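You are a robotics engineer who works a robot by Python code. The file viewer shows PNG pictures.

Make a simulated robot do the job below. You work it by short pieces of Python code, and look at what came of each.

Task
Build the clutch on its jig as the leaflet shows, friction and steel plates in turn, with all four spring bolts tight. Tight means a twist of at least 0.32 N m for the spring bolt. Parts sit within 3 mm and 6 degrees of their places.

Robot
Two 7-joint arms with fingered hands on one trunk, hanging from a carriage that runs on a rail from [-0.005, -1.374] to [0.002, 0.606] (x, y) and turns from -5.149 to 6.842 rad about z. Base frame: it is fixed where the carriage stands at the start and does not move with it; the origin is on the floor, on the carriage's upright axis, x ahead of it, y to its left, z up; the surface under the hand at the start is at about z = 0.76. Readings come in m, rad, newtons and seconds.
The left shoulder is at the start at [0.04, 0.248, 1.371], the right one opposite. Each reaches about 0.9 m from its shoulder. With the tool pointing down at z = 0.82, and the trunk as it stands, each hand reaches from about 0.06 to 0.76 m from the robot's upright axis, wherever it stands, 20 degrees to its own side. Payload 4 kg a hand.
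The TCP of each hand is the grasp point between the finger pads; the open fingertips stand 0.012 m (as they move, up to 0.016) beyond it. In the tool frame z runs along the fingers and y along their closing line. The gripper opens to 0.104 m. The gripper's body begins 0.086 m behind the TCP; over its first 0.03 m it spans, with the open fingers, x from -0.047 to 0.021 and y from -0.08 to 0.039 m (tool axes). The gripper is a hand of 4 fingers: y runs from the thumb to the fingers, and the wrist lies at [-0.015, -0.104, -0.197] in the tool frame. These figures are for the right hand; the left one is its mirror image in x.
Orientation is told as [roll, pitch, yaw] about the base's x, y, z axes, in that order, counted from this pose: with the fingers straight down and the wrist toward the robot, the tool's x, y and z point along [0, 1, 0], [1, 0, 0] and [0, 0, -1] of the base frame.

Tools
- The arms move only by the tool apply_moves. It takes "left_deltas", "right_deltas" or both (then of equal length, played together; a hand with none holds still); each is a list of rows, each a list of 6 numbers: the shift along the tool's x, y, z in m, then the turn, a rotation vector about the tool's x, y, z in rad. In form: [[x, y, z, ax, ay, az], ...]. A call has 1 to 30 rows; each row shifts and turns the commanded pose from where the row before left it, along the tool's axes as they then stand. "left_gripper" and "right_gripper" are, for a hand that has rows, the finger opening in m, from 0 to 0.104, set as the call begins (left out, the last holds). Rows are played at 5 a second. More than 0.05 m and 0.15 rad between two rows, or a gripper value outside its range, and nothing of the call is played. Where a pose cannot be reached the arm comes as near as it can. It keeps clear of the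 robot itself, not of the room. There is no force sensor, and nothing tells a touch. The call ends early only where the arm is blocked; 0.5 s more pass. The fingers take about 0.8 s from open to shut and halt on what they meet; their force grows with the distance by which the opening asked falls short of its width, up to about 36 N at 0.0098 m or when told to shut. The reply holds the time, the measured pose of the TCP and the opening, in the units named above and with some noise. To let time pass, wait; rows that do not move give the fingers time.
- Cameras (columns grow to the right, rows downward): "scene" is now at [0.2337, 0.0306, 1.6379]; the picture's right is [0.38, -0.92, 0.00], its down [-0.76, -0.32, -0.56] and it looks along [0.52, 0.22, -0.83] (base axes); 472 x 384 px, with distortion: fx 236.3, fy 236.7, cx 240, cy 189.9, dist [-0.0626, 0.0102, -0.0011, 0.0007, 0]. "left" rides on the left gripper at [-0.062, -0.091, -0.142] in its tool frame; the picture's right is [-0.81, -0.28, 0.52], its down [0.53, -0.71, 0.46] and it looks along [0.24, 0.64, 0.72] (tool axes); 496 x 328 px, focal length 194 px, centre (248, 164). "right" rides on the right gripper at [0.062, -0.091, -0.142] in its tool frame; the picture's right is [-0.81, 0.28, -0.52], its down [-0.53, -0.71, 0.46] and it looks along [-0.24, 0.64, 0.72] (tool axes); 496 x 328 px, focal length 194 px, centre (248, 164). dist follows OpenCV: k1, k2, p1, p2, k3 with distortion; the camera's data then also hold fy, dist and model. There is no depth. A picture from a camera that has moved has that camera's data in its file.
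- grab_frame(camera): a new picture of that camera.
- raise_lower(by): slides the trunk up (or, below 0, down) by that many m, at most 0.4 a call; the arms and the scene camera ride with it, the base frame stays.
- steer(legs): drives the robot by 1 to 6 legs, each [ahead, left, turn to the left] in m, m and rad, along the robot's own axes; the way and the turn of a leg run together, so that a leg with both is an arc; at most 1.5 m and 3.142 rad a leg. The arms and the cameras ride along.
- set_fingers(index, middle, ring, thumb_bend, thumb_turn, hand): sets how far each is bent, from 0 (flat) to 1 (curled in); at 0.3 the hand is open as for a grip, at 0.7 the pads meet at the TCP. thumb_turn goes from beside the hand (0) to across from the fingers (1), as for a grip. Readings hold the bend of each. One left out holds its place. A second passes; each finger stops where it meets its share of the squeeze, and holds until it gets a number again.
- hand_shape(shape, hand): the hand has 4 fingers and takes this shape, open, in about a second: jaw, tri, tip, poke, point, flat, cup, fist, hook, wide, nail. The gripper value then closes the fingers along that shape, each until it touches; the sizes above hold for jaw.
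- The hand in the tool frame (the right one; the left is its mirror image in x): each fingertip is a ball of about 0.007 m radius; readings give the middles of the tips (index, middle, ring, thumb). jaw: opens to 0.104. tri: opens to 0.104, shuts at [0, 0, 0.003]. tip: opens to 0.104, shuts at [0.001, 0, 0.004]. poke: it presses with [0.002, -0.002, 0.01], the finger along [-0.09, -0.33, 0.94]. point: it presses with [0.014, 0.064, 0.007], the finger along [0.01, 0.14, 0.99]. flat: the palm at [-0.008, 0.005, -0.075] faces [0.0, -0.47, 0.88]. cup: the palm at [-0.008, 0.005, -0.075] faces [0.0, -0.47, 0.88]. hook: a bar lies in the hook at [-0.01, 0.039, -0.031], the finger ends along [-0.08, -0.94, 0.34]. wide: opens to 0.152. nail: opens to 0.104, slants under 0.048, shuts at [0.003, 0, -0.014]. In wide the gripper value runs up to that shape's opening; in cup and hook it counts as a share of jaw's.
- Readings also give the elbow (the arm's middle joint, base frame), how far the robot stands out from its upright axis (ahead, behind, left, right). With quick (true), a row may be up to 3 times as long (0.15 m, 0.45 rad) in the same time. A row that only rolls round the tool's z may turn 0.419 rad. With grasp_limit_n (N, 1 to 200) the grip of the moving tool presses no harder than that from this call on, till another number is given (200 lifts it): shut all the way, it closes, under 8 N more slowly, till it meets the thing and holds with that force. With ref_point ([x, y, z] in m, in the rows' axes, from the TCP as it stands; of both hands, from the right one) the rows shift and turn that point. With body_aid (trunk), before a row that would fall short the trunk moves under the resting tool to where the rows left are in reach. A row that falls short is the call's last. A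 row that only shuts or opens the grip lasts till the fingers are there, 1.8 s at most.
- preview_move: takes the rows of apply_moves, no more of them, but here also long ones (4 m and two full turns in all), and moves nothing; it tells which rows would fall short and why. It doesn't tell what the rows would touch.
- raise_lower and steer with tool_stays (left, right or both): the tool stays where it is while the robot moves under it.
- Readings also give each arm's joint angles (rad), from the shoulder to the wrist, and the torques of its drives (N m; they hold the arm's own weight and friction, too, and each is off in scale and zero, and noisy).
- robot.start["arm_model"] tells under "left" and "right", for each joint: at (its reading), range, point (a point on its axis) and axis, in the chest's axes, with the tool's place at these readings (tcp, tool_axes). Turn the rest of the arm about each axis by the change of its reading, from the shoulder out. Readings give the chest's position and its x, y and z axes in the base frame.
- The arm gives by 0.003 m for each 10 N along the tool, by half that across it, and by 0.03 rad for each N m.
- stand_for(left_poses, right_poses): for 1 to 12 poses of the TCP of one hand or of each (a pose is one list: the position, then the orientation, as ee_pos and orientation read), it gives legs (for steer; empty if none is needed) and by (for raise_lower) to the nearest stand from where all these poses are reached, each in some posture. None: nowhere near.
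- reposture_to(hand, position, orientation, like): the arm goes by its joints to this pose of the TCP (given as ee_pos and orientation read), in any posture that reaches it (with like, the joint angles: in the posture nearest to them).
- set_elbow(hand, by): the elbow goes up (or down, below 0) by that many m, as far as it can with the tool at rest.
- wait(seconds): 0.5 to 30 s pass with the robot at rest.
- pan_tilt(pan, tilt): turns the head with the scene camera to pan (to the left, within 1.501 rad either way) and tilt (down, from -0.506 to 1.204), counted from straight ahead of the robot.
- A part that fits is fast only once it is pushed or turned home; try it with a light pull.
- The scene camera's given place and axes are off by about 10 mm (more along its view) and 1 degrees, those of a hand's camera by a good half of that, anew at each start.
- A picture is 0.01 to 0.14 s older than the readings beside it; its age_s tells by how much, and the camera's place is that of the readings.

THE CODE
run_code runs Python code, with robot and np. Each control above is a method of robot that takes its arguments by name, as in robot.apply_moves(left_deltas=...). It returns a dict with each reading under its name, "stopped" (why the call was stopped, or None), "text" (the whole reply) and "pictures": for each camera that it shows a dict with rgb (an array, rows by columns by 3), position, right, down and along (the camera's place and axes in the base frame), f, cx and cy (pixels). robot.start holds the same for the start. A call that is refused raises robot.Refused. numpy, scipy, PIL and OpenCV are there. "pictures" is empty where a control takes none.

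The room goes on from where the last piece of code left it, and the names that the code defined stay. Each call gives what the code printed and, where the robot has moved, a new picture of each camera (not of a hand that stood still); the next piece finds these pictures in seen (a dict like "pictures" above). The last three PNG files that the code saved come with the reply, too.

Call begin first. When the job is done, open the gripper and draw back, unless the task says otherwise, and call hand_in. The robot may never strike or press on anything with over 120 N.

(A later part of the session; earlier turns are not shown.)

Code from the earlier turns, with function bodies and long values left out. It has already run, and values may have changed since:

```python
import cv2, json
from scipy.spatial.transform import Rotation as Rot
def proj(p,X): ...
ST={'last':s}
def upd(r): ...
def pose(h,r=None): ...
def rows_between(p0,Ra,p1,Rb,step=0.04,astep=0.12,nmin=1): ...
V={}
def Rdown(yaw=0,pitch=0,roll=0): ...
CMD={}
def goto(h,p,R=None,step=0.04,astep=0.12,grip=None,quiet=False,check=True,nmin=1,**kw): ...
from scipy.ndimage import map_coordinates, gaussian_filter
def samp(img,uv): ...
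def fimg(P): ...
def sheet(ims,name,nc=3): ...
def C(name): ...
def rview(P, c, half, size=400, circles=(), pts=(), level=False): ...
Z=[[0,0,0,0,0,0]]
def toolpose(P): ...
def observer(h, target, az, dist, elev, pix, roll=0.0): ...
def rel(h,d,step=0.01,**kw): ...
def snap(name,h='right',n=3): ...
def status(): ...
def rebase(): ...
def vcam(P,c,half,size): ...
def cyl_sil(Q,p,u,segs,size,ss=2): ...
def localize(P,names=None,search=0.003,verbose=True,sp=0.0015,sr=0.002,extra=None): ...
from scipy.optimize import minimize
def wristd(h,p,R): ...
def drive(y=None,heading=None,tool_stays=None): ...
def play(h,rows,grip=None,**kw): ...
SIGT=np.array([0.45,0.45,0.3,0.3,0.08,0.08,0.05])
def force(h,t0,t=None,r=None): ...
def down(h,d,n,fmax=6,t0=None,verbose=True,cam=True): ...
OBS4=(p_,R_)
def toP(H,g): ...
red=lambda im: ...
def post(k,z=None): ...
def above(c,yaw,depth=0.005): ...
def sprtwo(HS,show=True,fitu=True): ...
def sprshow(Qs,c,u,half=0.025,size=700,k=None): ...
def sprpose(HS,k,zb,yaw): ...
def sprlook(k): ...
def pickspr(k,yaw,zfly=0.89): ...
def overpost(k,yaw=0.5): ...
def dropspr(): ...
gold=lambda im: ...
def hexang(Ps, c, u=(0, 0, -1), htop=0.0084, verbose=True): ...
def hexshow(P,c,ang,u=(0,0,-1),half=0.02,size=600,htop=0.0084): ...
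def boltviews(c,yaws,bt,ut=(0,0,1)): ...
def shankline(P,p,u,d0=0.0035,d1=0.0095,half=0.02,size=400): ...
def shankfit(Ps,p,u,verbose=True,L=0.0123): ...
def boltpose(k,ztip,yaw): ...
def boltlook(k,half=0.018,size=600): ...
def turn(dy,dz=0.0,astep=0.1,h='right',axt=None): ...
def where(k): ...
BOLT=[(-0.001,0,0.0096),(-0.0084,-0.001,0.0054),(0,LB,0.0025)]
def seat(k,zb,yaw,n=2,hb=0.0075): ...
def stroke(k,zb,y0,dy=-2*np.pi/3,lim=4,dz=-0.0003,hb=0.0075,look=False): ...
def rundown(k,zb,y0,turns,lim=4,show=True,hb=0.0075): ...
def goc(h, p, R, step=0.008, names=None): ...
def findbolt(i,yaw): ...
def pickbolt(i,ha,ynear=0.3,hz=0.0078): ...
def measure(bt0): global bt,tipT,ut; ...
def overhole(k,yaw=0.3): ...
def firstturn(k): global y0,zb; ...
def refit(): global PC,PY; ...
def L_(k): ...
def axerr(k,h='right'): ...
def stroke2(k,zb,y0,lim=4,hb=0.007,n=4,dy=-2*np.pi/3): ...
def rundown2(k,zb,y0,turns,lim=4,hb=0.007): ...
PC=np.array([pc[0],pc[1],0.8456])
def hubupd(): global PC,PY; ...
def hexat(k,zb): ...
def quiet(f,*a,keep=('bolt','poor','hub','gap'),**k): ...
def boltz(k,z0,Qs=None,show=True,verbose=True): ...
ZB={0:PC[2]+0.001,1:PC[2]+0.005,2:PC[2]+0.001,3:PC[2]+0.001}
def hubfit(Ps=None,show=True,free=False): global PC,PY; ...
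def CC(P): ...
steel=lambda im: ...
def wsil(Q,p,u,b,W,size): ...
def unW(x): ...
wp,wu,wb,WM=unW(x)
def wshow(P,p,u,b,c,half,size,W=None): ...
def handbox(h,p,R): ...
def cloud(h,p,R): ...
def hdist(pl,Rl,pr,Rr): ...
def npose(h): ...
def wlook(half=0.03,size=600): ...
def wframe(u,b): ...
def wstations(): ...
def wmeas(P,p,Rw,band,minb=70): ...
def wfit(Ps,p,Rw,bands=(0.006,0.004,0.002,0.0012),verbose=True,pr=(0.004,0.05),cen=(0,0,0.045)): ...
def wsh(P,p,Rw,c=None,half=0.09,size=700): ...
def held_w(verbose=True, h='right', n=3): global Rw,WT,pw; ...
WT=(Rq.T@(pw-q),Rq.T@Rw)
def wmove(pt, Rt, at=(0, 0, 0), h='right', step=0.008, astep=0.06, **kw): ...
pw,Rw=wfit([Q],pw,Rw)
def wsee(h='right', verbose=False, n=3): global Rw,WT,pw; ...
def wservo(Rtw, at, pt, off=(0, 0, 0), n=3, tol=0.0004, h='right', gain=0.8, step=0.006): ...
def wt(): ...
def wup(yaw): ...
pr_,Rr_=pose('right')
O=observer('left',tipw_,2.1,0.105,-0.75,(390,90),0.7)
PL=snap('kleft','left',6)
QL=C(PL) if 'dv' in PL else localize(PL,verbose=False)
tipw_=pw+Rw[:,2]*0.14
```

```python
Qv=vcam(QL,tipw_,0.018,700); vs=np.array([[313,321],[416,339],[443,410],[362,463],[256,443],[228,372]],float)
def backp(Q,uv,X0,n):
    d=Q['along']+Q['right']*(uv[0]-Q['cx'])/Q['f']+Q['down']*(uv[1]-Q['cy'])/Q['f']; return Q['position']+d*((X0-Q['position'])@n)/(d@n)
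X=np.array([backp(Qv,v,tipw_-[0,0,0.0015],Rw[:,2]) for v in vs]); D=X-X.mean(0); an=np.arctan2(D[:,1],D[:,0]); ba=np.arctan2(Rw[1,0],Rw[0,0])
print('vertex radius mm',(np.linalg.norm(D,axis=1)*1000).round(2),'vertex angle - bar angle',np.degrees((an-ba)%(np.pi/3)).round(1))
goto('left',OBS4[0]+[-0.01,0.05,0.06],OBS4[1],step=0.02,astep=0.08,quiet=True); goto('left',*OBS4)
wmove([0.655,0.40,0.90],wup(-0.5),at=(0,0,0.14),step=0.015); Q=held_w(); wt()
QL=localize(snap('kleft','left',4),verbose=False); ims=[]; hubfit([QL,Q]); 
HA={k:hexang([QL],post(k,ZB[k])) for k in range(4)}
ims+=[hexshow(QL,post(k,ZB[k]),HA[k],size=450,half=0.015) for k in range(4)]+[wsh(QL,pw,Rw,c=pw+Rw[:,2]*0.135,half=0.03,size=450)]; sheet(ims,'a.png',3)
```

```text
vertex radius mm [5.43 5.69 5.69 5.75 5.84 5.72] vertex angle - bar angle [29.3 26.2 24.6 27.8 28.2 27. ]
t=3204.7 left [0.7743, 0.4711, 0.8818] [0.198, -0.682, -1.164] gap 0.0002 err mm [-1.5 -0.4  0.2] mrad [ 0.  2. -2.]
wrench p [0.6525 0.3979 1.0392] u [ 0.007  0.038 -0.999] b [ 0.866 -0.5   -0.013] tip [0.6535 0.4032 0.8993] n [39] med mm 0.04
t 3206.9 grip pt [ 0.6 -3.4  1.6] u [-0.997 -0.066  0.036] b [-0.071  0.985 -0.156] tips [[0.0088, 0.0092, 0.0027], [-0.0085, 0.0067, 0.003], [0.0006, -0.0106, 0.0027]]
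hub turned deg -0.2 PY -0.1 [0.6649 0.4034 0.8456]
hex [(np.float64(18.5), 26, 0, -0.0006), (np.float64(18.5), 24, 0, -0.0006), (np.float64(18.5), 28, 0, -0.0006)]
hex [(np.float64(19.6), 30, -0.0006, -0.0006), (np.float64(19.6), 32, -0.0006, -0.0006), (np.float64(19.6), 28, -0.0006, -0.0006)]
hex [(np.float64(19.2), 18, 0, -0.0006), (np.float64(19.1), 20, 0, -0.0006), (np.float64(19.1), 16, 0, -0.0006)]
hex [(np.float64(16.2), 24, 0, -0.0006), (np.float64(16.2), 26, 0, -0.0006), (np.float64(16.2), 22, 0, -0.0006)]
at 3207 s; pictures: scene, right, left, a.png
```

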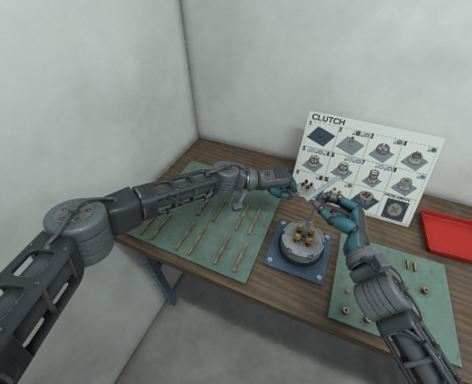

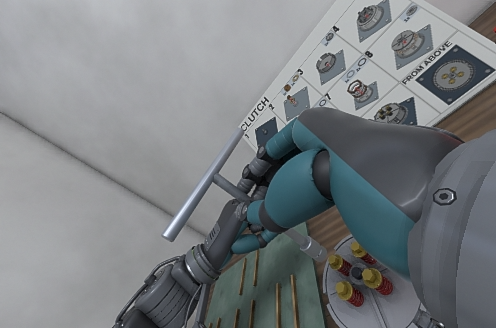

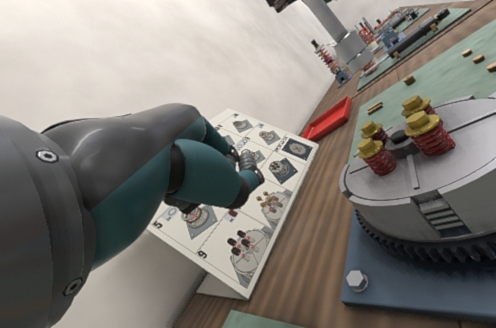

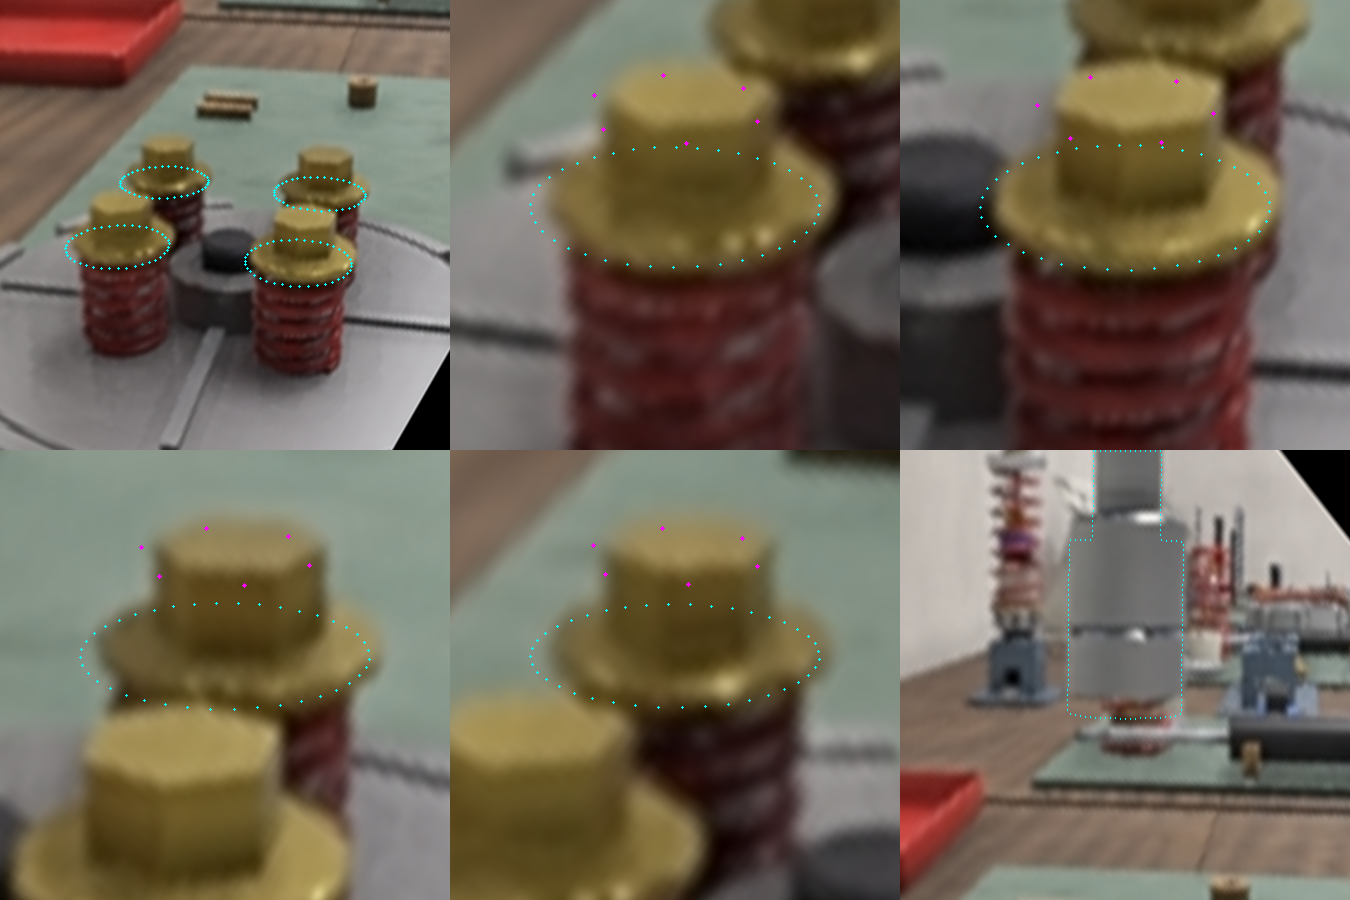

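```python
def goldm(im): return np.clip((gold(im)-0.22)/0.2,0,1)*(red(im)<0.27)
def camshift(P,ks=range(4),verbose=True):
    # shift the camera sideways so that the modelled bolts cover the seen ones
    c0=PC+[0,0,0.004]; S=300; Qv=vcam(P,c0,0.045,S); M=goldm(rview(P,c0,0.045,S))
    Sm=np.max([cyl_sil(Qv,post(k,ZB[k]),np.array([0,0,-1.]),BOLT[:2],S) for k in ks],0).astype(np.float32)
    def cost(x):
        D=cv2.warpAffine(Sm,np.float32([[1,0,x[0]],[0,1,x[1]]]),(S,S))-M; return (gaussian_filter(np.where(D>0,D*0.5,D),1.5)**2).sum()
    x=np.array(min(((a,b) for a in range(-14,15,2) for b in range(-14,15,2)),key=cost),float)
    x=minimize(cost,x,method='Nelder-Mead',options=dict(initial_simplex=np.vstack([x,x+np.eye(2)]),xatol=0.05,fatol=0.05)).x*0.09/S
    Q=dict(P); Q['position']=np.array(P['position'])-x[0]*Qv['right']-x[1]*Qv['down']
    if verbose: print('camshift mm',(x*1000).round(1))
    return Q
def hexang2(P,k,ht=0.0084):
    c=post(k,ZB[k]); I=fimg(P); best=[]; s=np.linspace(-0.0021,0.0021,7); n=np.array([0,0,1.]); v=np.array(P['position'])-c; v[2]=0; v/=np.linalg.norm(v)
    for ang in np.radians(np.arange(0,60,2.)):
      A=ang+np.arange(6)*np.pi/3; N=np.stack([np.cos(A),np.sin(A),0*A],1); T=np.cross(n,N)
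      for dx in (-0.0008,-0.0004,0,0.0004,0.0008):
        for dy in (-0.0008,-0.0004,0,0.0004,0.0008):
            X=c+[dx,dy,ht]+0.005*N[:,None]+s[None,:,None]*T[:,None]; d=0.0006*N[:,None]
            g=((samp(I,proj(P,(X-d).reshape(-1,3)))-samp(I,proj(P,(X+d).reshape(-1,3))))@[0.5,0.5,0.]).reshape(6,-1)
            best.append((np.sqrt(np.abs(g.mean(1))).sum()-0.25*np.sqrt(g.std(1)).sum(),ang,dx,dy))
    best.sort(reverse=True); return best[0][1]
QL2=camshift(QL); QR2=camshift(Q); ims=[]
for P_ in (QL2,QR2):
    h_=[hexang2(P_,k) for k in range(4)]; print(np.degrees(h_).round())
    ims+=[hexshow(P_,post(k,ZB[k]),h_[k],size=450,half=0.013) for k in range(4)]
sheet(ims,'a.png',4)
```

```text
camshift mm [ 1.1 -0.5]
camshift mm [-0.5  0.5]
[ 0.  0. 26. 54.]
[ 8. 56. 30.  0.]
at 3207 s; pictures: a.png
```

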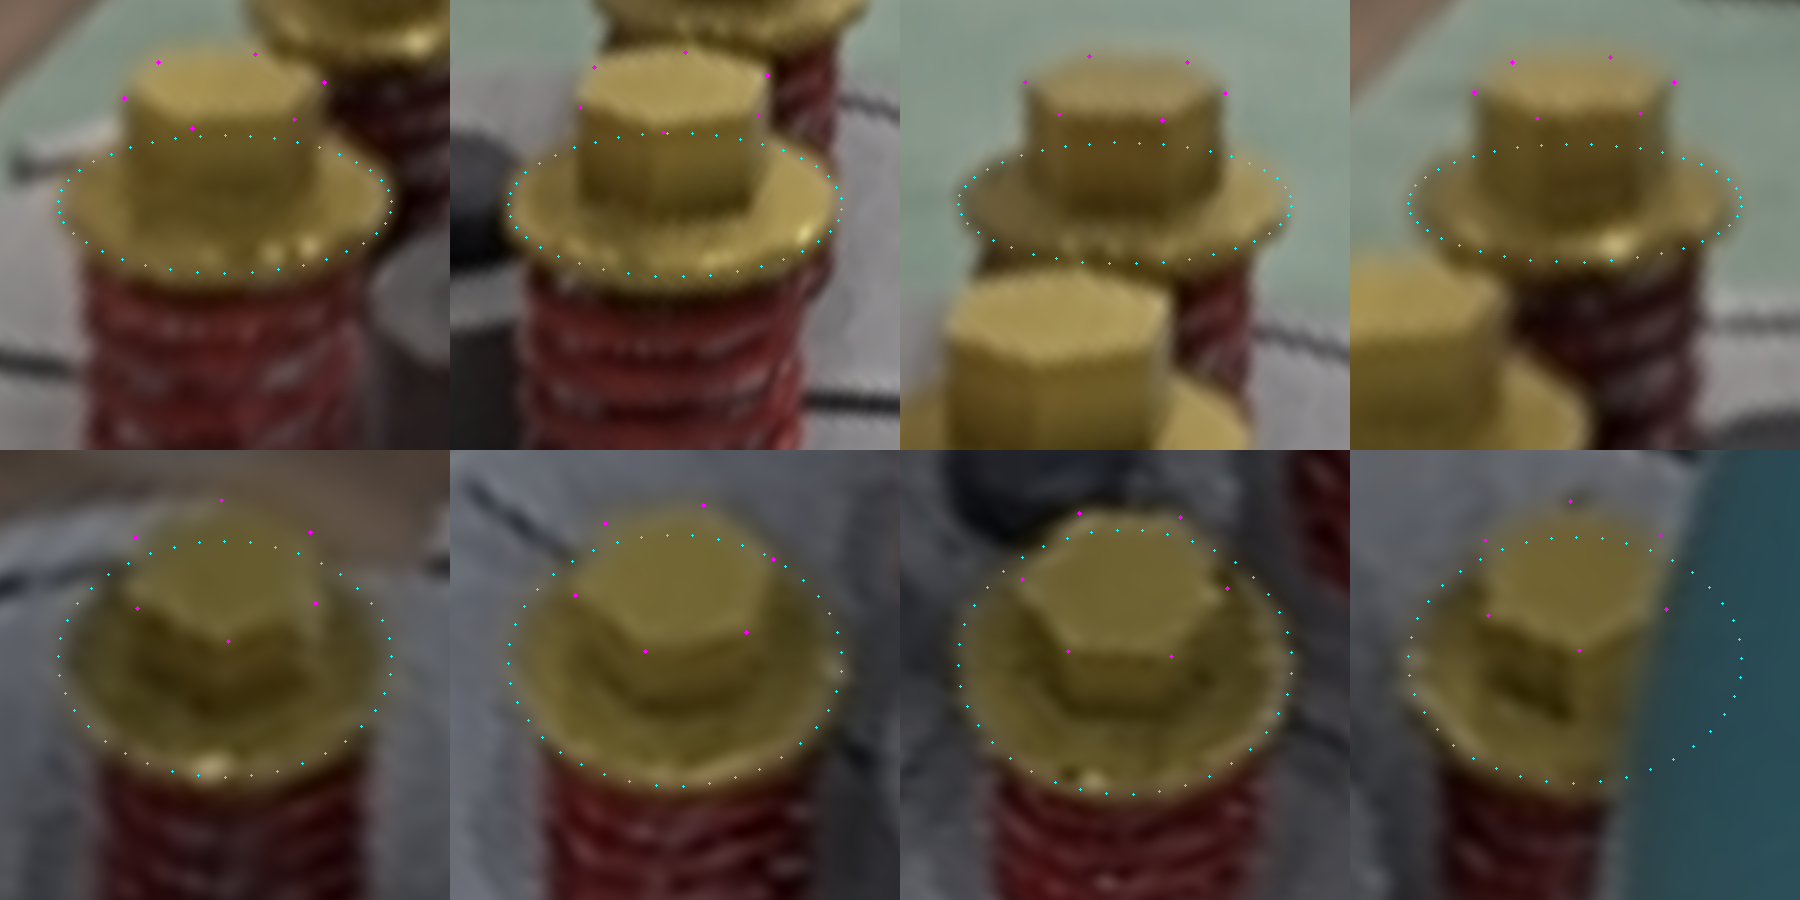

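```python
HA={0:np.radians(2),1:np.radians(57),2:np.radians(28),3:np.radians(57)}; HT=0.0084
def wtwo(k,verbose=True,held=True,n=3):
    global pw,Rw,WT,QQ
    Qs={h:localize(snap('k'+h,h,n),verbose=False) for h in ('right','left')}; q,Rq=toolpose(V['kright'])
    QQ=[camshift(Qs['right'],verbose=False),camshift(Qs['left'],verbose=False)]; q=q+QQ[0]['position']-Qs['right']['position']
    if held: pw,Rw=q+Rq@WT[0],Rq@WT[1]
    pw,Rw=wfit(QQ,pw,Rw,bands=(0.005,0.003,0.002,0.001),verbose=False); WT=(Rq.T@(pw-q),Rq.T@Rw)
    e=pw+Rw[:,2]*WM['L']-post(k,ZB[k]+HT); ba=np.arctan2(Rw[1,0],Rw[0,0])
    if verbose: print('tip-hextop',(e*1000).round(1),'tilt mrad',(Rw[:2,2]*1000).round(),'bar deg',np.degrees(ba).round(1),'vs hex',np.degrees((ba-HA[k]+np.pi/6)%(np.pi/3)-np.pi/6).round(1))
    return e,ba
def wpics(k,half=0.02,size=450):
    c=post(k,ZB[k]+0.010); return [wsh(P,pw,Rw,c=c,half=half,size=size) for P in QQ]
def wgo(k,dz,yaw,n=3,tol=0.0003,gain=0.75,step=0.006):
    for i in range(n+1):
        e,ba=wtwo(k); e=np.array([0,0,dz])-e; a=Rot.from_matrix(wup(yaw)@Rw.T).as_rotvec()
        if i==n or (np.abs(e[:2]).max()<tol and abs(e[2])<0.001 and np.abs(a).max()<0.015): break
        g=1 if np.linalg.norm(e)>0.004 else gain
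        if np.abs(a).max()<0.01: a=a*0
        wmove(pw+Rw[:,2]*WM['L']+e*g,Rot.from_rotvec(a*g).as_matrix()@Rw,at=(0,0,WM['L']),step=step,check=np.linalg.norm(e)>0.004)
k=2; yw=HA[2]-np.pi/3
wgo(k,0.015,yw,n=2); wgo(k,0.004,yw,n=4); sheet(wpics(k,0.025,700),'a.png',2); wt()
```

```text
tip-hextop [ 6.2 16.6 43.6] tilt mrad [ 4. 33.] bar deg -30.2 vs hex 1.8
tip-hextop [-2.4  0.5 15.2] tilt mrad [-27.  -2.] bar deg -30.4 vs hex 1.6
tip-hextop [-0.3  1.5 14.6] tilt mrad [-2.  7.] bar deg -32.8 vs hex -0.8
tip-hextop [-0.4  1.5 14.5] tilt mrad [-3.  7.] bar deg -32.8 vs hex -0.8
tip-hextop [ 0.6 -1.3  5. ] tilt mrad [-1. -8.] bar deg -31.2 vs hex 0.8
tip-hextop [0.1 0.1 5. ] tilt mrad [-2.  3.] bar deg -32.2 vs hex -0.2
tip-hextop [0.2 0.  1.1] tilt mrad [5. 2.] bar deg -35.5 vs hex -3.5
tip-hextop [ 0.3 -0.5  5.5] tilt mrad [3. 2.] bar deg -34.5 vs hex -2.5
t 3212.1 grip pt [ 0.3 -3.3  2. ] u [-0.996 -0.086  0.031] b [-0.091  0.969 -0.229] tips [[0.0086, 0.0095, 0.0039], [-0.0092, 0.0074, 0.0045], [0.0006, -0.0106, 0.0027]]
at 3212 s; pictures: scene, right, a.png
```

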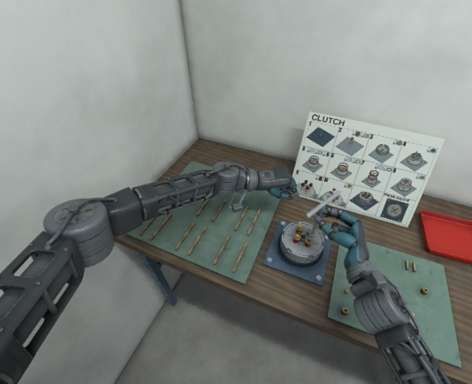

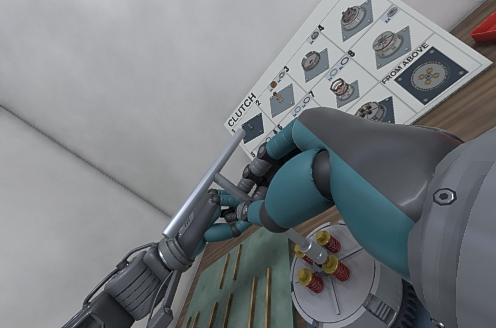

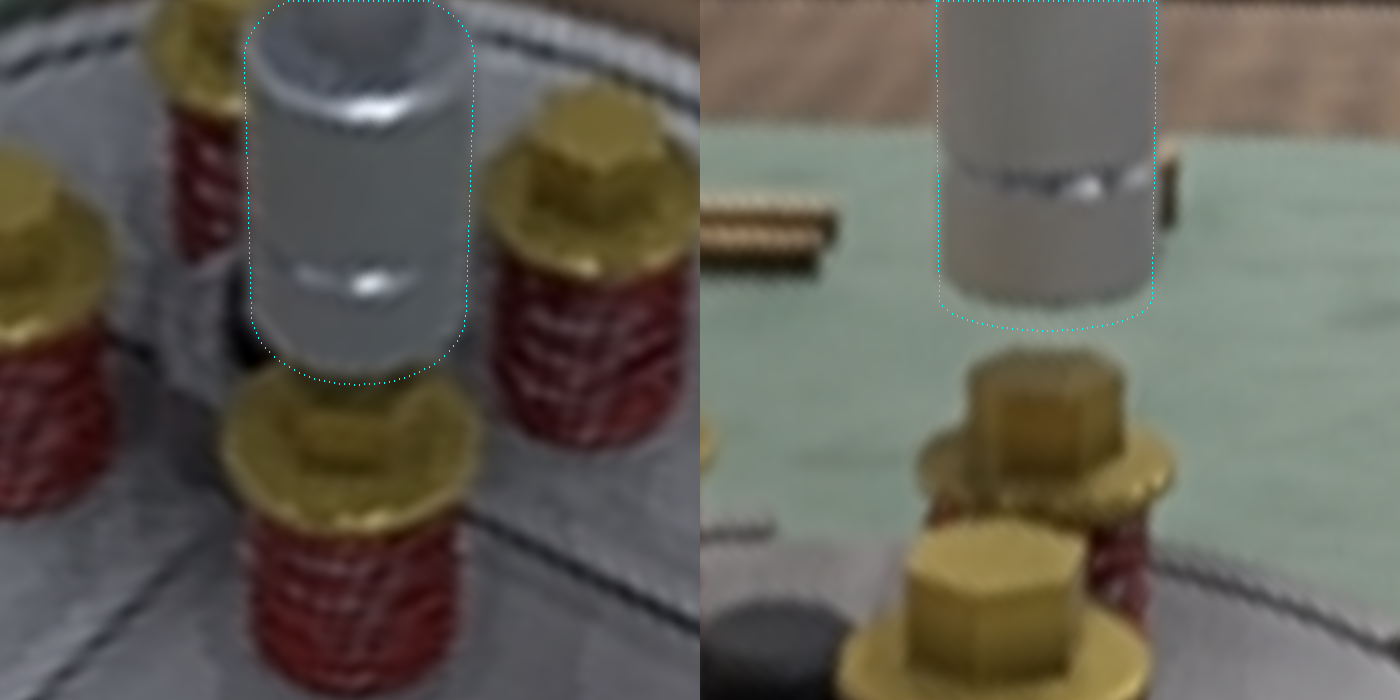

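```python
rel('right',[0,0,-0.004],step=0.002,quiet=True); wgo(k,0.0005,yw,n=3); ims=wpics(k)
t0=np.array(ST['last']['right_joint torques'])
for i in range(3):
    ok,t0=down('right',[0,0,-0.001],2,fmax=2.5,t0=t0,cam=False); wtwo(k); ims+=wpics(k)
    if not ok: break
sheet(ims,'a.png',4); wt()
```

```text
tip-hextop [-0.  -0.2  1.8] tilt mrad [-11.  -5.] bar deg -30.5 vs hex 1.5
tip-hextop [-0.   0.1  1.3] tilt mrad [8. 0.] bar deg -29.5 vs hex 2.5
tip-hextop [0.5 0.4 0.7] tilt mrad [-1.  6.] bar deg -31.9 vs hex 0.1
tip-hextop [ 0.3 -0.6 -0.2] tilt mrad [-0.  1.] bar deg -32.2 vs hex -0.2
  cmd z 0.9522 at [0.6491 0.382  0.9547] F [0.2 0.1 0.2]
  cmd z 0.9512 at [0.649  0.382  0.9543] F [-1.4 -1.2  2. ]
tip-hextop [ 0.5 -1.1  0.1] tilt mrad [4. 5.] bar deg -30.9 vs hex 1.1
  cmd z 0.9502 at [0.6484 0.3831 0.9526] F [-1.2 -1.2  4.3]
  contact
tip-hextop [ 0.4 -1.1  0.1] tilt mrad [-4. -7.] bar deg -32.2 vs hex -0.2
t 3216.3 grip pt [ 0.7 -1.9  3.3] u [-0.995 -0.095  0.017] b [-0.097  0.985 -0.146] tips [[0.0086, 0.0095, 0.0039], [-0.0092, 0.0074, 0.0045], [0.0006, -0.0106, 0.0027]]
at 3216 s; pictures: scene, right, a.png
```

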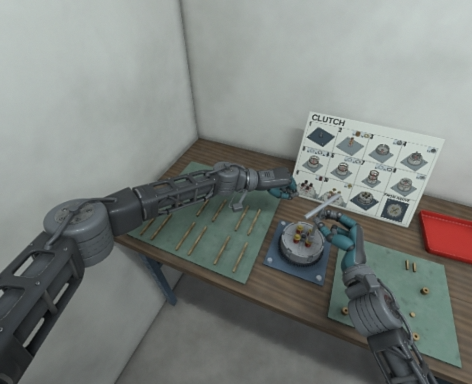

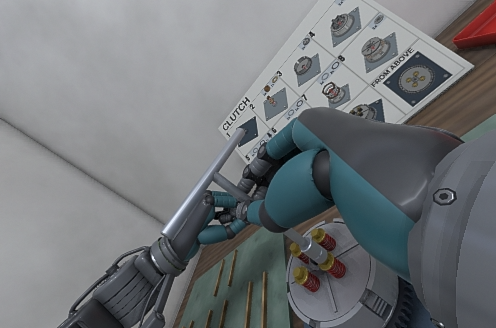

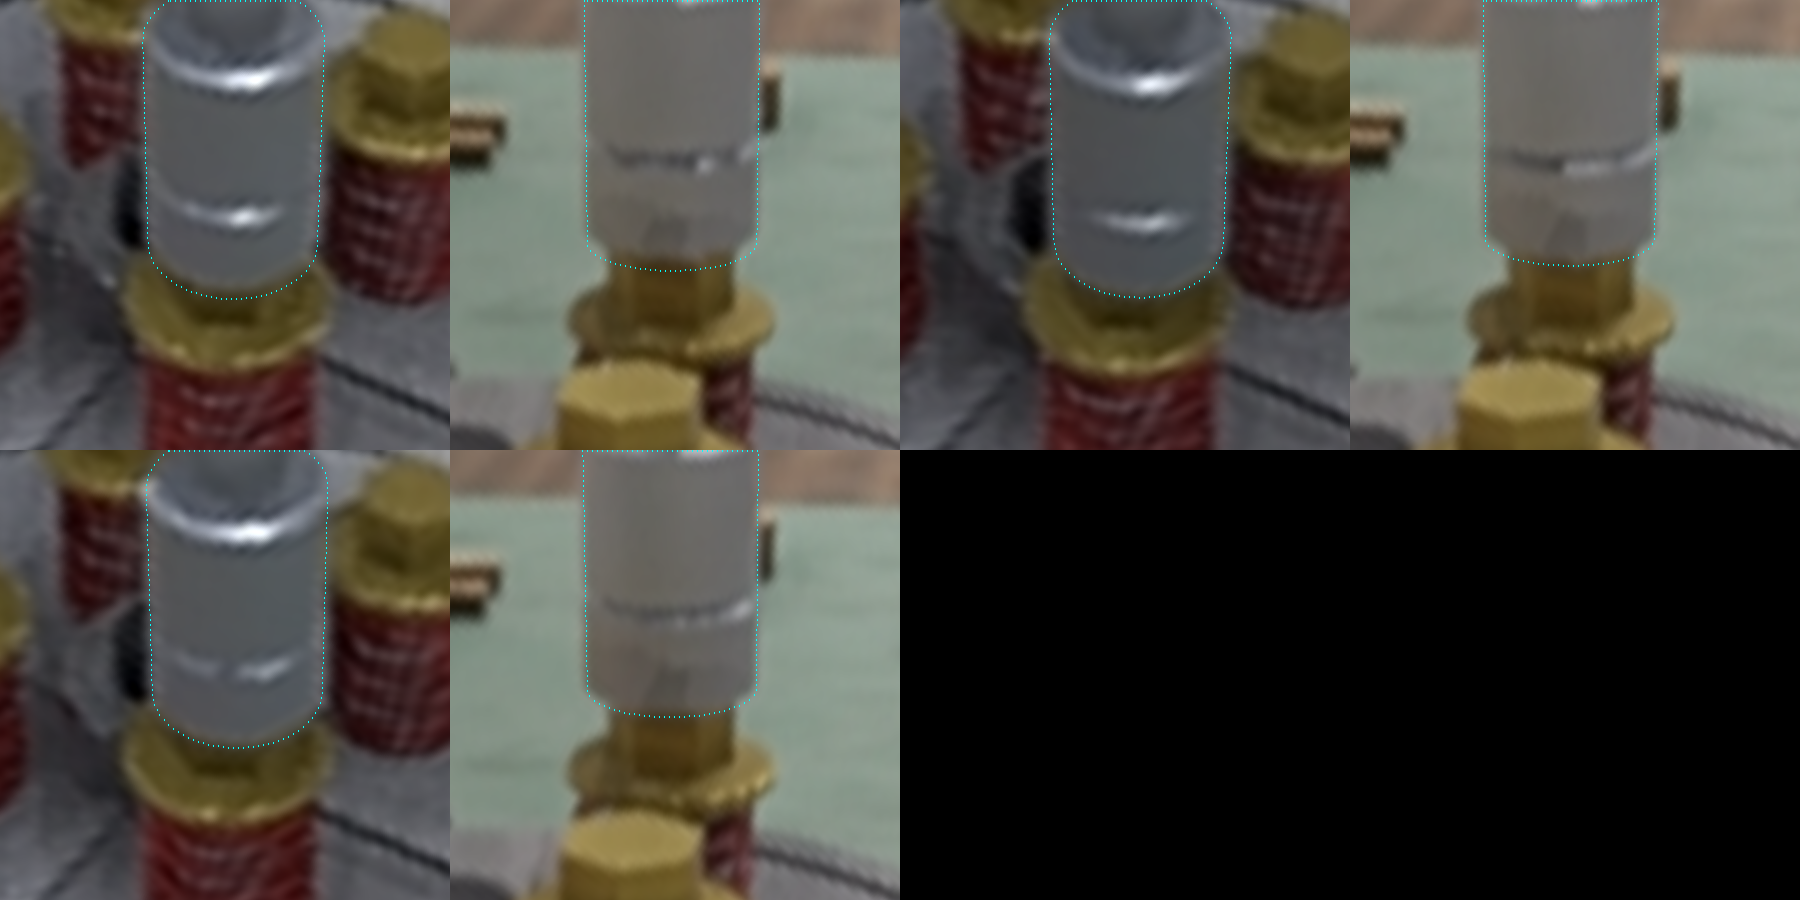

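```python
def wpoke(k,yaw,n=4,fmax=2.5,depth=5):
    # from just above the hex: centre, then lower; returns the depth reached
    for i in range(n):
        e,ba=wtwo(k); da=(yaw-ba+np.pi/2)%np.pi-np.pi/2
        if np.abs(e[:2]).max()<0.00025 and abs(da)<0.025: break
        d=np.array([-e[0],-e[1],0])*0.7
        wmove(pw+Rw[:,2]*WM['L']+d,Rot.from_rotvec([0,0,da*0.7*(abs(da)>0.02)]).as_matrix()@Rw,at=(0,0,WM['L']),check=False)
    t0=np.array(ST['last']['right_joint torques']); z0=CMD['right'][0][2]
    for i in range(depth):
        ok,t0=down('right',[0,0,-0.0008],1,fmax=fmax,t0=t0,cam=False,verbose=False); print('   F',force('right',t0).round(1),end=' '); e,ba=wtwo(k)
        if not ok: break
    return e[2],t0
rel('right',[0,0.0006,0.0028],step=0.002,quiet=True); d,t0=wpoke(k,yw); sheet(wpics(k),'a.png',2); wt()
```

```text
tip-hextop [ 0.3 -1.2  0.2] tilt mrad [  0. -12.] bar deg -32.1 vs hex -0.1
tip-hextop [ 0.5 -0.8 -0.3] tilt mrad [  2. -12.] bar deg -31.6 vs hex 0.4
tip-hextop [ 0.4 -1.   0.3] tilt mrad [  2. -23.] bar deg -32.6 vs hex -0.6
tip-hextop [0.9 1.6 0.5] tilt mrad [ 13. -10.] bar deg -32.3 vs hex -0.3
   F [-1.1 -0.3 -0. ] tip-hextop [0.8 1.3 0.4] tilt mrad [22.  6.] bar deg -32.4 vs hex -0.4
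   F [-2.2 -1.4  1.2] tip-hextop [0.8 1.4 0. ] tilt mrad [21. -1.] bar deg -32.2 vs hex -0.2
   F [-0.3 -0.1  2. ] tip-hextop [ 0.8  1.4 -0.3] tilt mrad [18.  0.] bar deg -31.8 vs hex 0.2
   F [-1.1 -0.4  2.4] tip-hextop [0.7 1.3 0.1] tilt mrad [10. -1.] bar deg -33.1 vs hex -1.1
  contact
   F [-1.7 -1.2  4.2] tip-hextop [ 1.   1.6 -0. ] tilt mrad [14.  0.] bar deg -34.0 vs hex -2.0
t 3221.3 grip pt [-0.5 -1.2  5.4] u [-0.996 -0.081  0.034] b [-0.086  0.981 -0.175] tips [[0.0086, 0.0095, 0.0039], [-0.0077, 0.0074, 0.0043], [0.001, -0.0105, 0.0029]]
at 3221 s; pictures: scene, a.png
```

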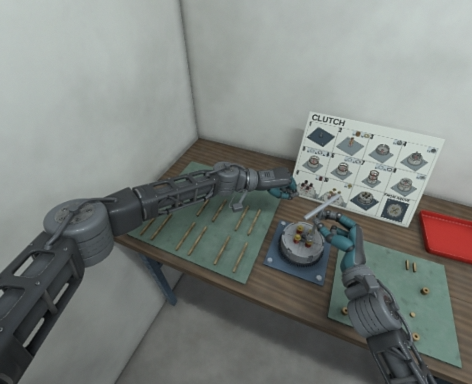

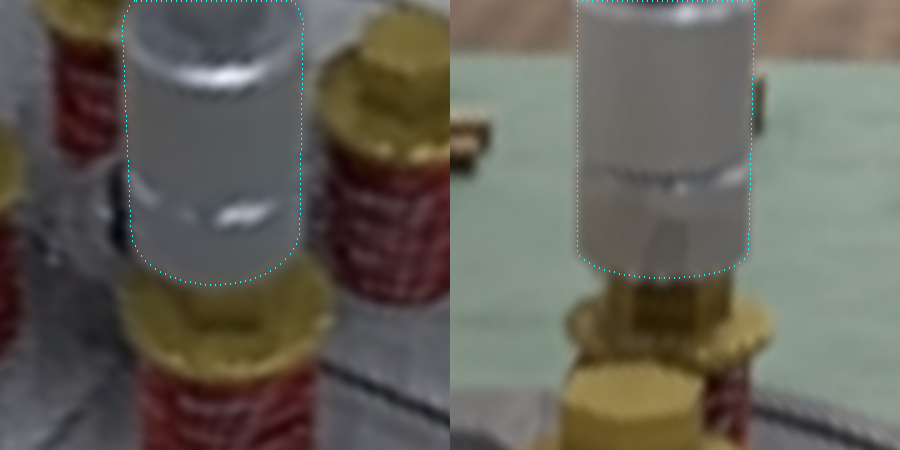

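```python
def wshift(d,da=0.0,tilt=None):
    dR=Rot.from_rotvec([0,0,da]).as_matrix()
    if tilt is not None: dR=dR@Rot.from_rotvec(tilt).as_matrix()
    wmove(pw+Rw[:,2]*WM['L']+d,dR@Rw,at=(0,0,WM['L']),check=False,step=0.003)
def wpoke(k,yaw,bias=(0,0),fmax=2.5,clear=0.002,verbose=False):
    log=[]
    def ms():
        e,ba=wtwo(k,verbose=verbose); e=e-[bias[0],bias[1],0]; da=(yaw-ba+np.pi/2)%np.pi-np.pi/2; log.append(f"{(e*1000).round(1)}{np.degrees(-da):.0f}"); return e,da
    e,da=ms()
    for i in range(4):
        if e[2]>clear*0.7: break
        rel('right',[0,0,0.002],quiet=True); e,da=ms()
    for i in range(6):
        tl=np.cross(Rw[:,2],[0,0,-1.])
        if np.abs(e[:2]).max()<0.0003 and abs(da)<0.03 and np.abs(tl).max()<0.02 and e[2]<clear+0.0012: break
        wshift(np.array([-e[0]*0.7,-e[1]*0.7,(clear-e[2])*0.5]),da*0.7*(abs(da)>0.02),tl*0.7*(np.abs(tl).max()>0.015)); e,da=ms()
    t0=np.array(ST['last']['right_joint torques']); log.append('| down')
    for i in range(9):
        d=np.array([-e[0]*0.4,-e[1]*0.4,-0.0008]) if e[2]>0.0005 else np.array([0,0,-0.0008])
        rel('right',d,quiet=True); F=force('right',t0); e,da=ms()
        if F[2]>fmax or e[2]<-0.002: break
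    print(' '.join(log),'F',F.round(1)); return e,t0
for tr in range(3):
    e,t0=wpoke(k,yw)
    if e[2]<-0.0015: break
sheet(wpics(k),'a.png',2); wt()
```

```text
[ 0.6  1.4 -0.3]-1 [1.  1.3 0.5]2 [0.7 1.6 0.2]0 [-1.8  1.2  2.9]-1 [-0.3  0.9  1.2]-0 [ 0.5 -0.2  3.2]-0 [-0.5  1.1  2.4]0 [-0.1 -0.5  2.1]-1 [-0.3 -0.6  2.4]-1 [ 0.  -0.7  2.1]1 | down [ 0.8 -0.3  2.1]-1 [ 0.7 -0.1  0.8]-0 [ 0.4  0.4 -0.3]-1 [ 0.2 -0.2 -2.4]-1 F [-2.  -2.2 -0.1]
t 3227.2 grip pt [-1.8 -1.   5.5] u [-0.996 -0.087  0.033] b [-0.091  0.983 -0.156] tips [[0.0086, 0.0095, 0.0039], [-0.0077, 0.0074, 0.0043], [0.0007, -0.011, 0.0026]]
at 3227 s; pictures: scene, a.png
```

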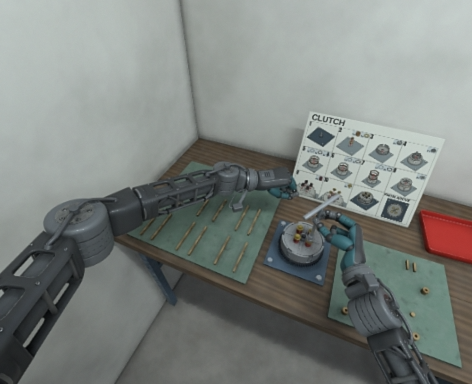

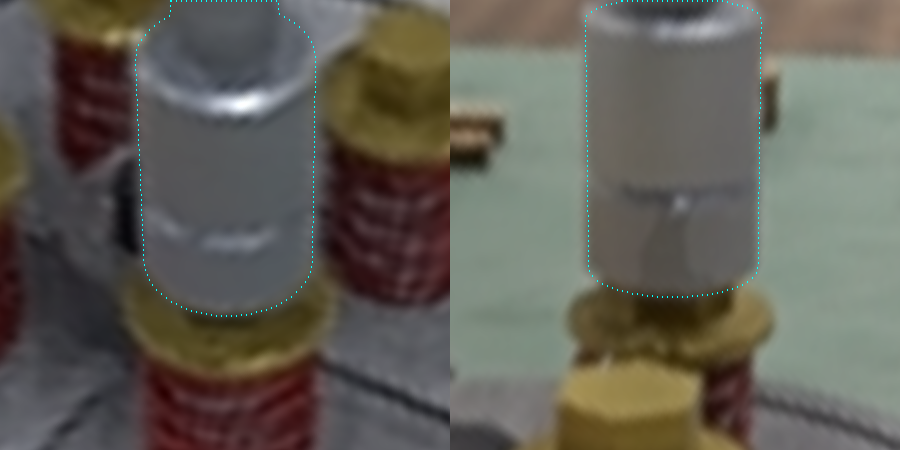

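```python
def wseat(k,t0,fmax=3.0,n=10):
    for i in range(n):
        rel('right',[0,0,-0.001],quiet=True); F=force('right',t0); print('  F',F.round(1),end=' '); e,ba=wtwo(k)
        if F[2]>fmax: break
    return e
e=wseat(k,t0); sheet(wpics(k)+[wsh(QQ[0],pw,Rw,half=0.1,size=450)],'a.png',3); wt()
```

```text
F [ 1.   0.4 -0.3] tip-hextop [ 0.3 -0.3 -3.3] tilt mrad [ 8. -6.] bar deg -33.1 vs hex -1.1
  F [-1.1 -0.8 -0.2] tip-hextop [ 0.1 -0.  -3.4] tilt mrad [  2. -12.] bar deg -32.6 vs hex -0.6
  F [-0.4 -0.8 -0.1] tip-hextop [ 0.2 -0.4 -4.8] tilt mrad [ 11. -13.] bar deg -32.6 vs hex -0.6
  F [-0.5 -1.  -0.2] tip-hextop [ 0.3 -0.4 -9. ] tilt mrad [ 12. -10.] bar deg -32.3 vs hex -0.3
  F [-0.3 -0.8  1. ] tip-hextop [ 0.4 -0.3 -9.1] tilt mrad [ 16. -11.] bar deg -33.4 vs hex -1.4
  F [-0.7 -1.3  2.1] tip-hextop [ 0.3 -0.4 -9.2] tilt mrad [ 13. -14.] bar deg -32.8 vs hex -0.8
  F [-0.7 -1.4  4.5] tip-hextop [ 0.3 -0.4 -9. ] tilt mrad [  8. -13.] bar deg -32.4 vs hex -0.4
t 3230.7 grip pt [-1.8 -2.6  3.4] u [-0.996 -0.082  0.031] b [-0.085  0.985 -0.153] tips [[0.0086, 0.0095, 0.0039], [-0.0077, 0.0074, 0.0043], [0.0007, -0.011, 0.0026]]
at 3231 s; pictures: scene, right, a.png
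```

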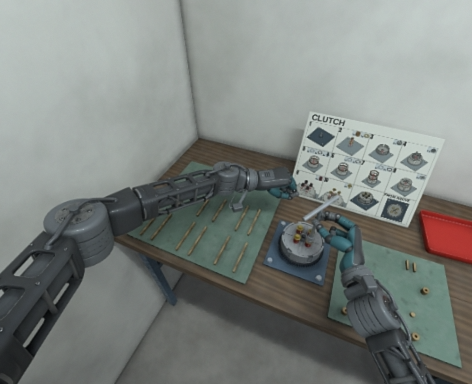

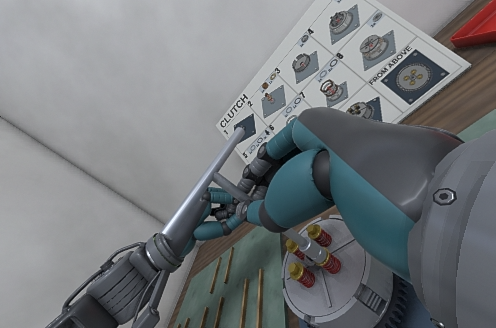

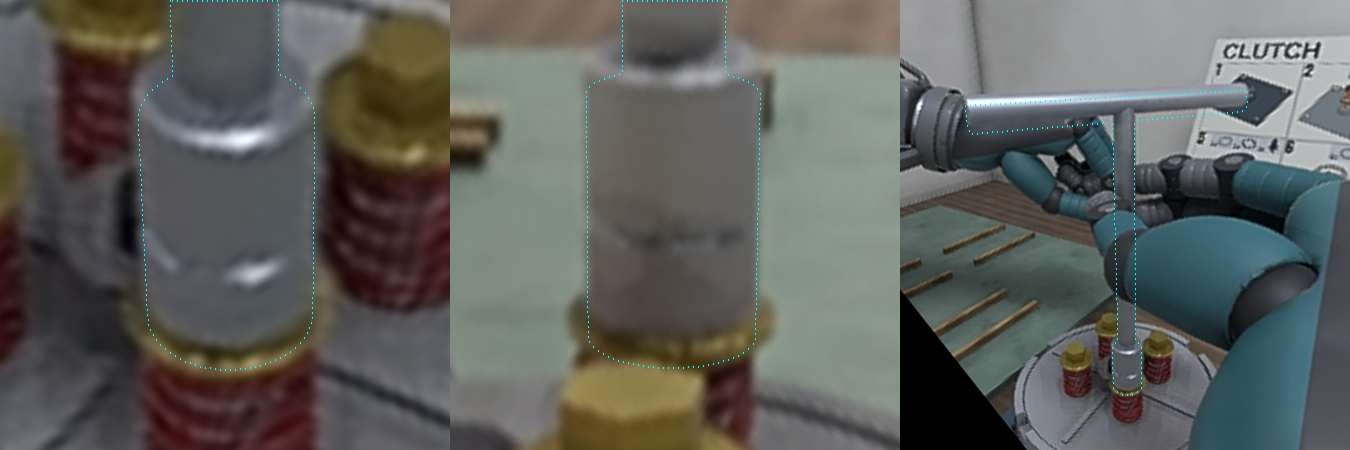

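```python
rel('right',[0,0,0.0015],quiet=True); pw=pw+[0,0,0.002]; ims=[]
for g in (0.016,0.028):
    play('right',Z*4,grip=g,grasp_limit_n=200); upd(robot.wait(seconds=1.5)); wtwo(k,held=False); wt(); ims+=[wsh(QQ[0],pw,Rw,half=0.1,size=600)]
sheet(ims,'a.png',2)
```

```text
tip-hextop [ 0.4 -0.5 -9.5] tilt mrad [ 5. -8.] bar deg -33.3 vs hex -1.3
t 3234.5 grip pt [-4.  -1.6  4.5] u [-0.996 -0.083  0.037] b [-0.088  0.982 -0.168] tips [[0.0083, 0.0147, 0.0043], [-0.0088, 0.0144, 0.0032], [-0.0001, -0.0163, 0.0033]]
tip-hextop [ 0.3 -0.2 -9.9] tilt mrad [ 8. -1.] bar deg -32.1 vs hex -0.1
t 3237.4 grip pt [-3.8 -2.   3.3] u [-0.995 -0.084  0.044] b [-0.089  0.985 -0.146] tips [[0.0087, 0.0208, 0.0038], [-0.0095, 0.021, 0.004], [0.0008, -0.0227, 0.0035]]
at 3237 s; pictures: scene, right, a.png
```

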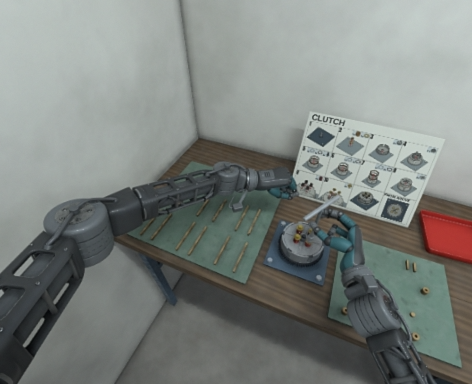

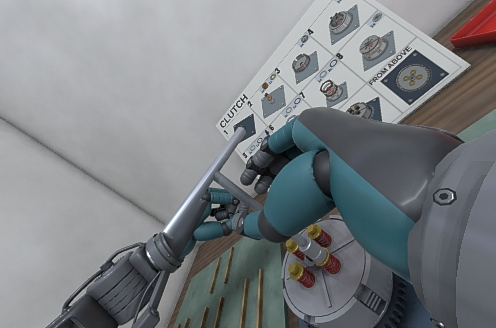

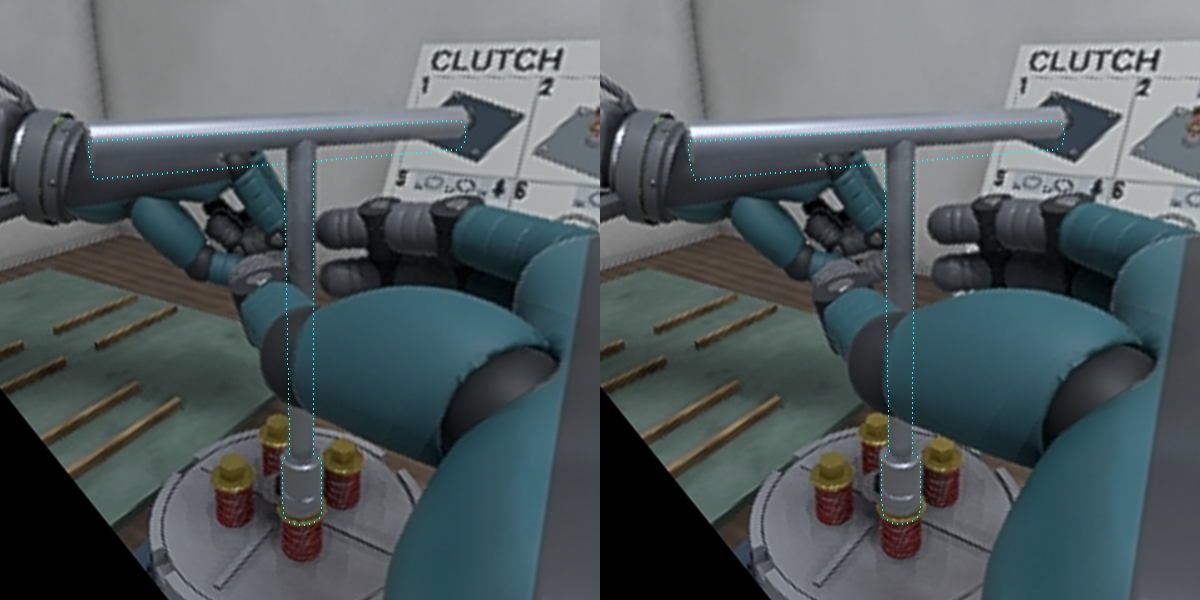

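```python
pw=pw+[0,0,0.003]; SIDE=(CMD['right'][0].copy(),CMD['right'][1].copy(),ST['last']['right_joint angles'])
play('right',Z*2,grip=0.04); rel('right',-0.07*CMD['right'][1][:,2],step=0.015,quiet=True)
goto('right',[0.63,0.25,1.04],Rdown(0.3),step=0.03,quiet=False); upd(robot.hand_shape(shape='jaw',hand='right')); play('right',Z,grip=0.04)
print(wristd('left',*OBS4),ST['last']['trunk travel left (down, up)'],ST['last']['right_joint angles'],[j['range'] for j in robot.start['arm_model']['right']['joints']] if 'joints' in robot.start['arm_model']['right'] else robot.start['arm_model']['right'].keys())
for yw_ in (1.3,1.0,0.3,-0.3,-0.8):
    p=post(2,0.992); pv=robot.preview_move(right_deltas=rows_between(*CMD['right'],p,Rdown(yw_),0.04,0.12)[:30])['text']; print(yw_,round(wristd('right',p,Rdown(yw_)),3),pv[:230].replace('\n',' '))
```

```text
t=3244.2 right [0.6289, 0.2503, 1.0406] [0.003, 0.003, 0.305] gap 0.0374 err mm [-1.1  0.3  0.6] mrad [2. 4. 5.]
0.6257979091878692 [-0.24, 0.523] [1.456, 0.546, -1.086, 1.517, 1.136, -1.415, 0.478] dict_keys(['at', 'range', 'point', 'axis', 'slides', 'tcp', 'tool_axes'])
1.3 0.634 every row is in reach right fingertips at the last pose, as now bent (base frame): [[0.649, 0.413, 0.989], [0.665, 0.41, 0.989], [0.681, 0.407, 0.992], [0.64, 0.361, 0.99]]
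1.0 0.606 every row is in reach right fingertips at the last pose, as now bent (base frame): [[0.656, 0.412, 0.988], [0.671, 0.403, 0.988], [0.685, 0.396, 0.991], [0.633, 0.364, 0.989]]
0.3 0.571 every row is in reach right fingertips at the last pose, as now bent (base frame): [[0.671, 0.4, 0.988], [0.677, 0.384, 0.988], [0.682, 0.369, 0.991], [0.622, 0.379, 0.989]]
-0.3 0.585 every row is in reach right fingertips at the last pose, as now bent (base frame): [[0.674, 0.385, 0.988], [0.67, 0.368, 0.988], [0.666, 0.353, 0.991], [0.622, 0.395, 0.989]]
-0.8 0.624 every row is in reach right fingertips at the last pose, as now bent (base frame): [[0.67, 0.372, 0.988], [0.658, 0.36, 0.988], [0.648, 0.348, 0.991], [0.629, 0.406, 0.989]]
at 3247 s; pictures: scene, right
```

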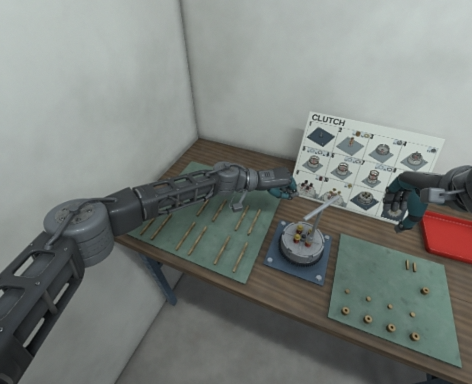

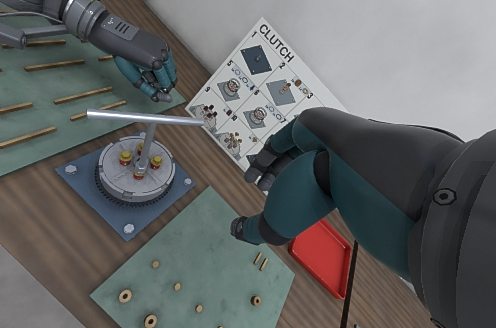

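```python
print(robot.start['arm_model']['right']['range'],SIGT)
upd(robot.raise_lower(by=0.10,tool_stays='both')); upd(robot.wait(seconds=0.5)); rebase(); status(); print(wristd('left',*pose('left')),ST['last']['right_joint angles'],pose('left')[0])
goto('right',post(2,1.035),Rdown(1.0),step=0.02,quiet=False); upd(robot.wait(seconds=0.5))
wtwo(2,held=False); print(pw,ST['last']['right_joint angles'],V['kright']['nlm']); sheet([wsh(QQ[0],pw,Rw,half=0.09,size=800),wsh(QQ[1],pw,Rw,c=post(2,0.87),half=0.04,size=800)],'a.png',2)
```

```text
[[-1.15192, 2.96706], [-0.40143, 2.56563], [-2.56563, 2.56563], [0.03491, 2.51327], [-2.86234, 2.86234], [-2.00713, 2.00713], [-3.00197, 3.00197]] [0.45 0.45 0.3  0.3  0.08 0.08 0.05]
robot [0.0043, 0.4077, -0.099] chest [0.0012, 0.4133, 1.215] out [0.79, 0.094, 0.426, 0.487] elbows [0.3552, 0.7444, 1.0936] [0.2794, -0.0207, 1.156] stopped None
0.6554193483469811 [1.316, 0.593, -1.164, 1.576, 1.045, -1.26, 0.518] [0.7747 0.4706 0.8806]
t=3252.1 right [0.6499, 0.3854, 1.0357] [-0.003, -0.001, 0.995] gap 0.0374 err mm [ 2.  -1.1  0.7] mrad [-1. -3. -5.]
tip-hextop [ 0.4  0.7 -8.4] tilt mrad [ 4. -4.] bar deg -32.2 vs hex -0.2
[0.64769841 0.38771025 0.98658483] [1.339, 0.236, -1.133, 1.154, 1.374, -1.19, -0.286] 10
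at 3253 s; pictures: scene, right, a.png
```

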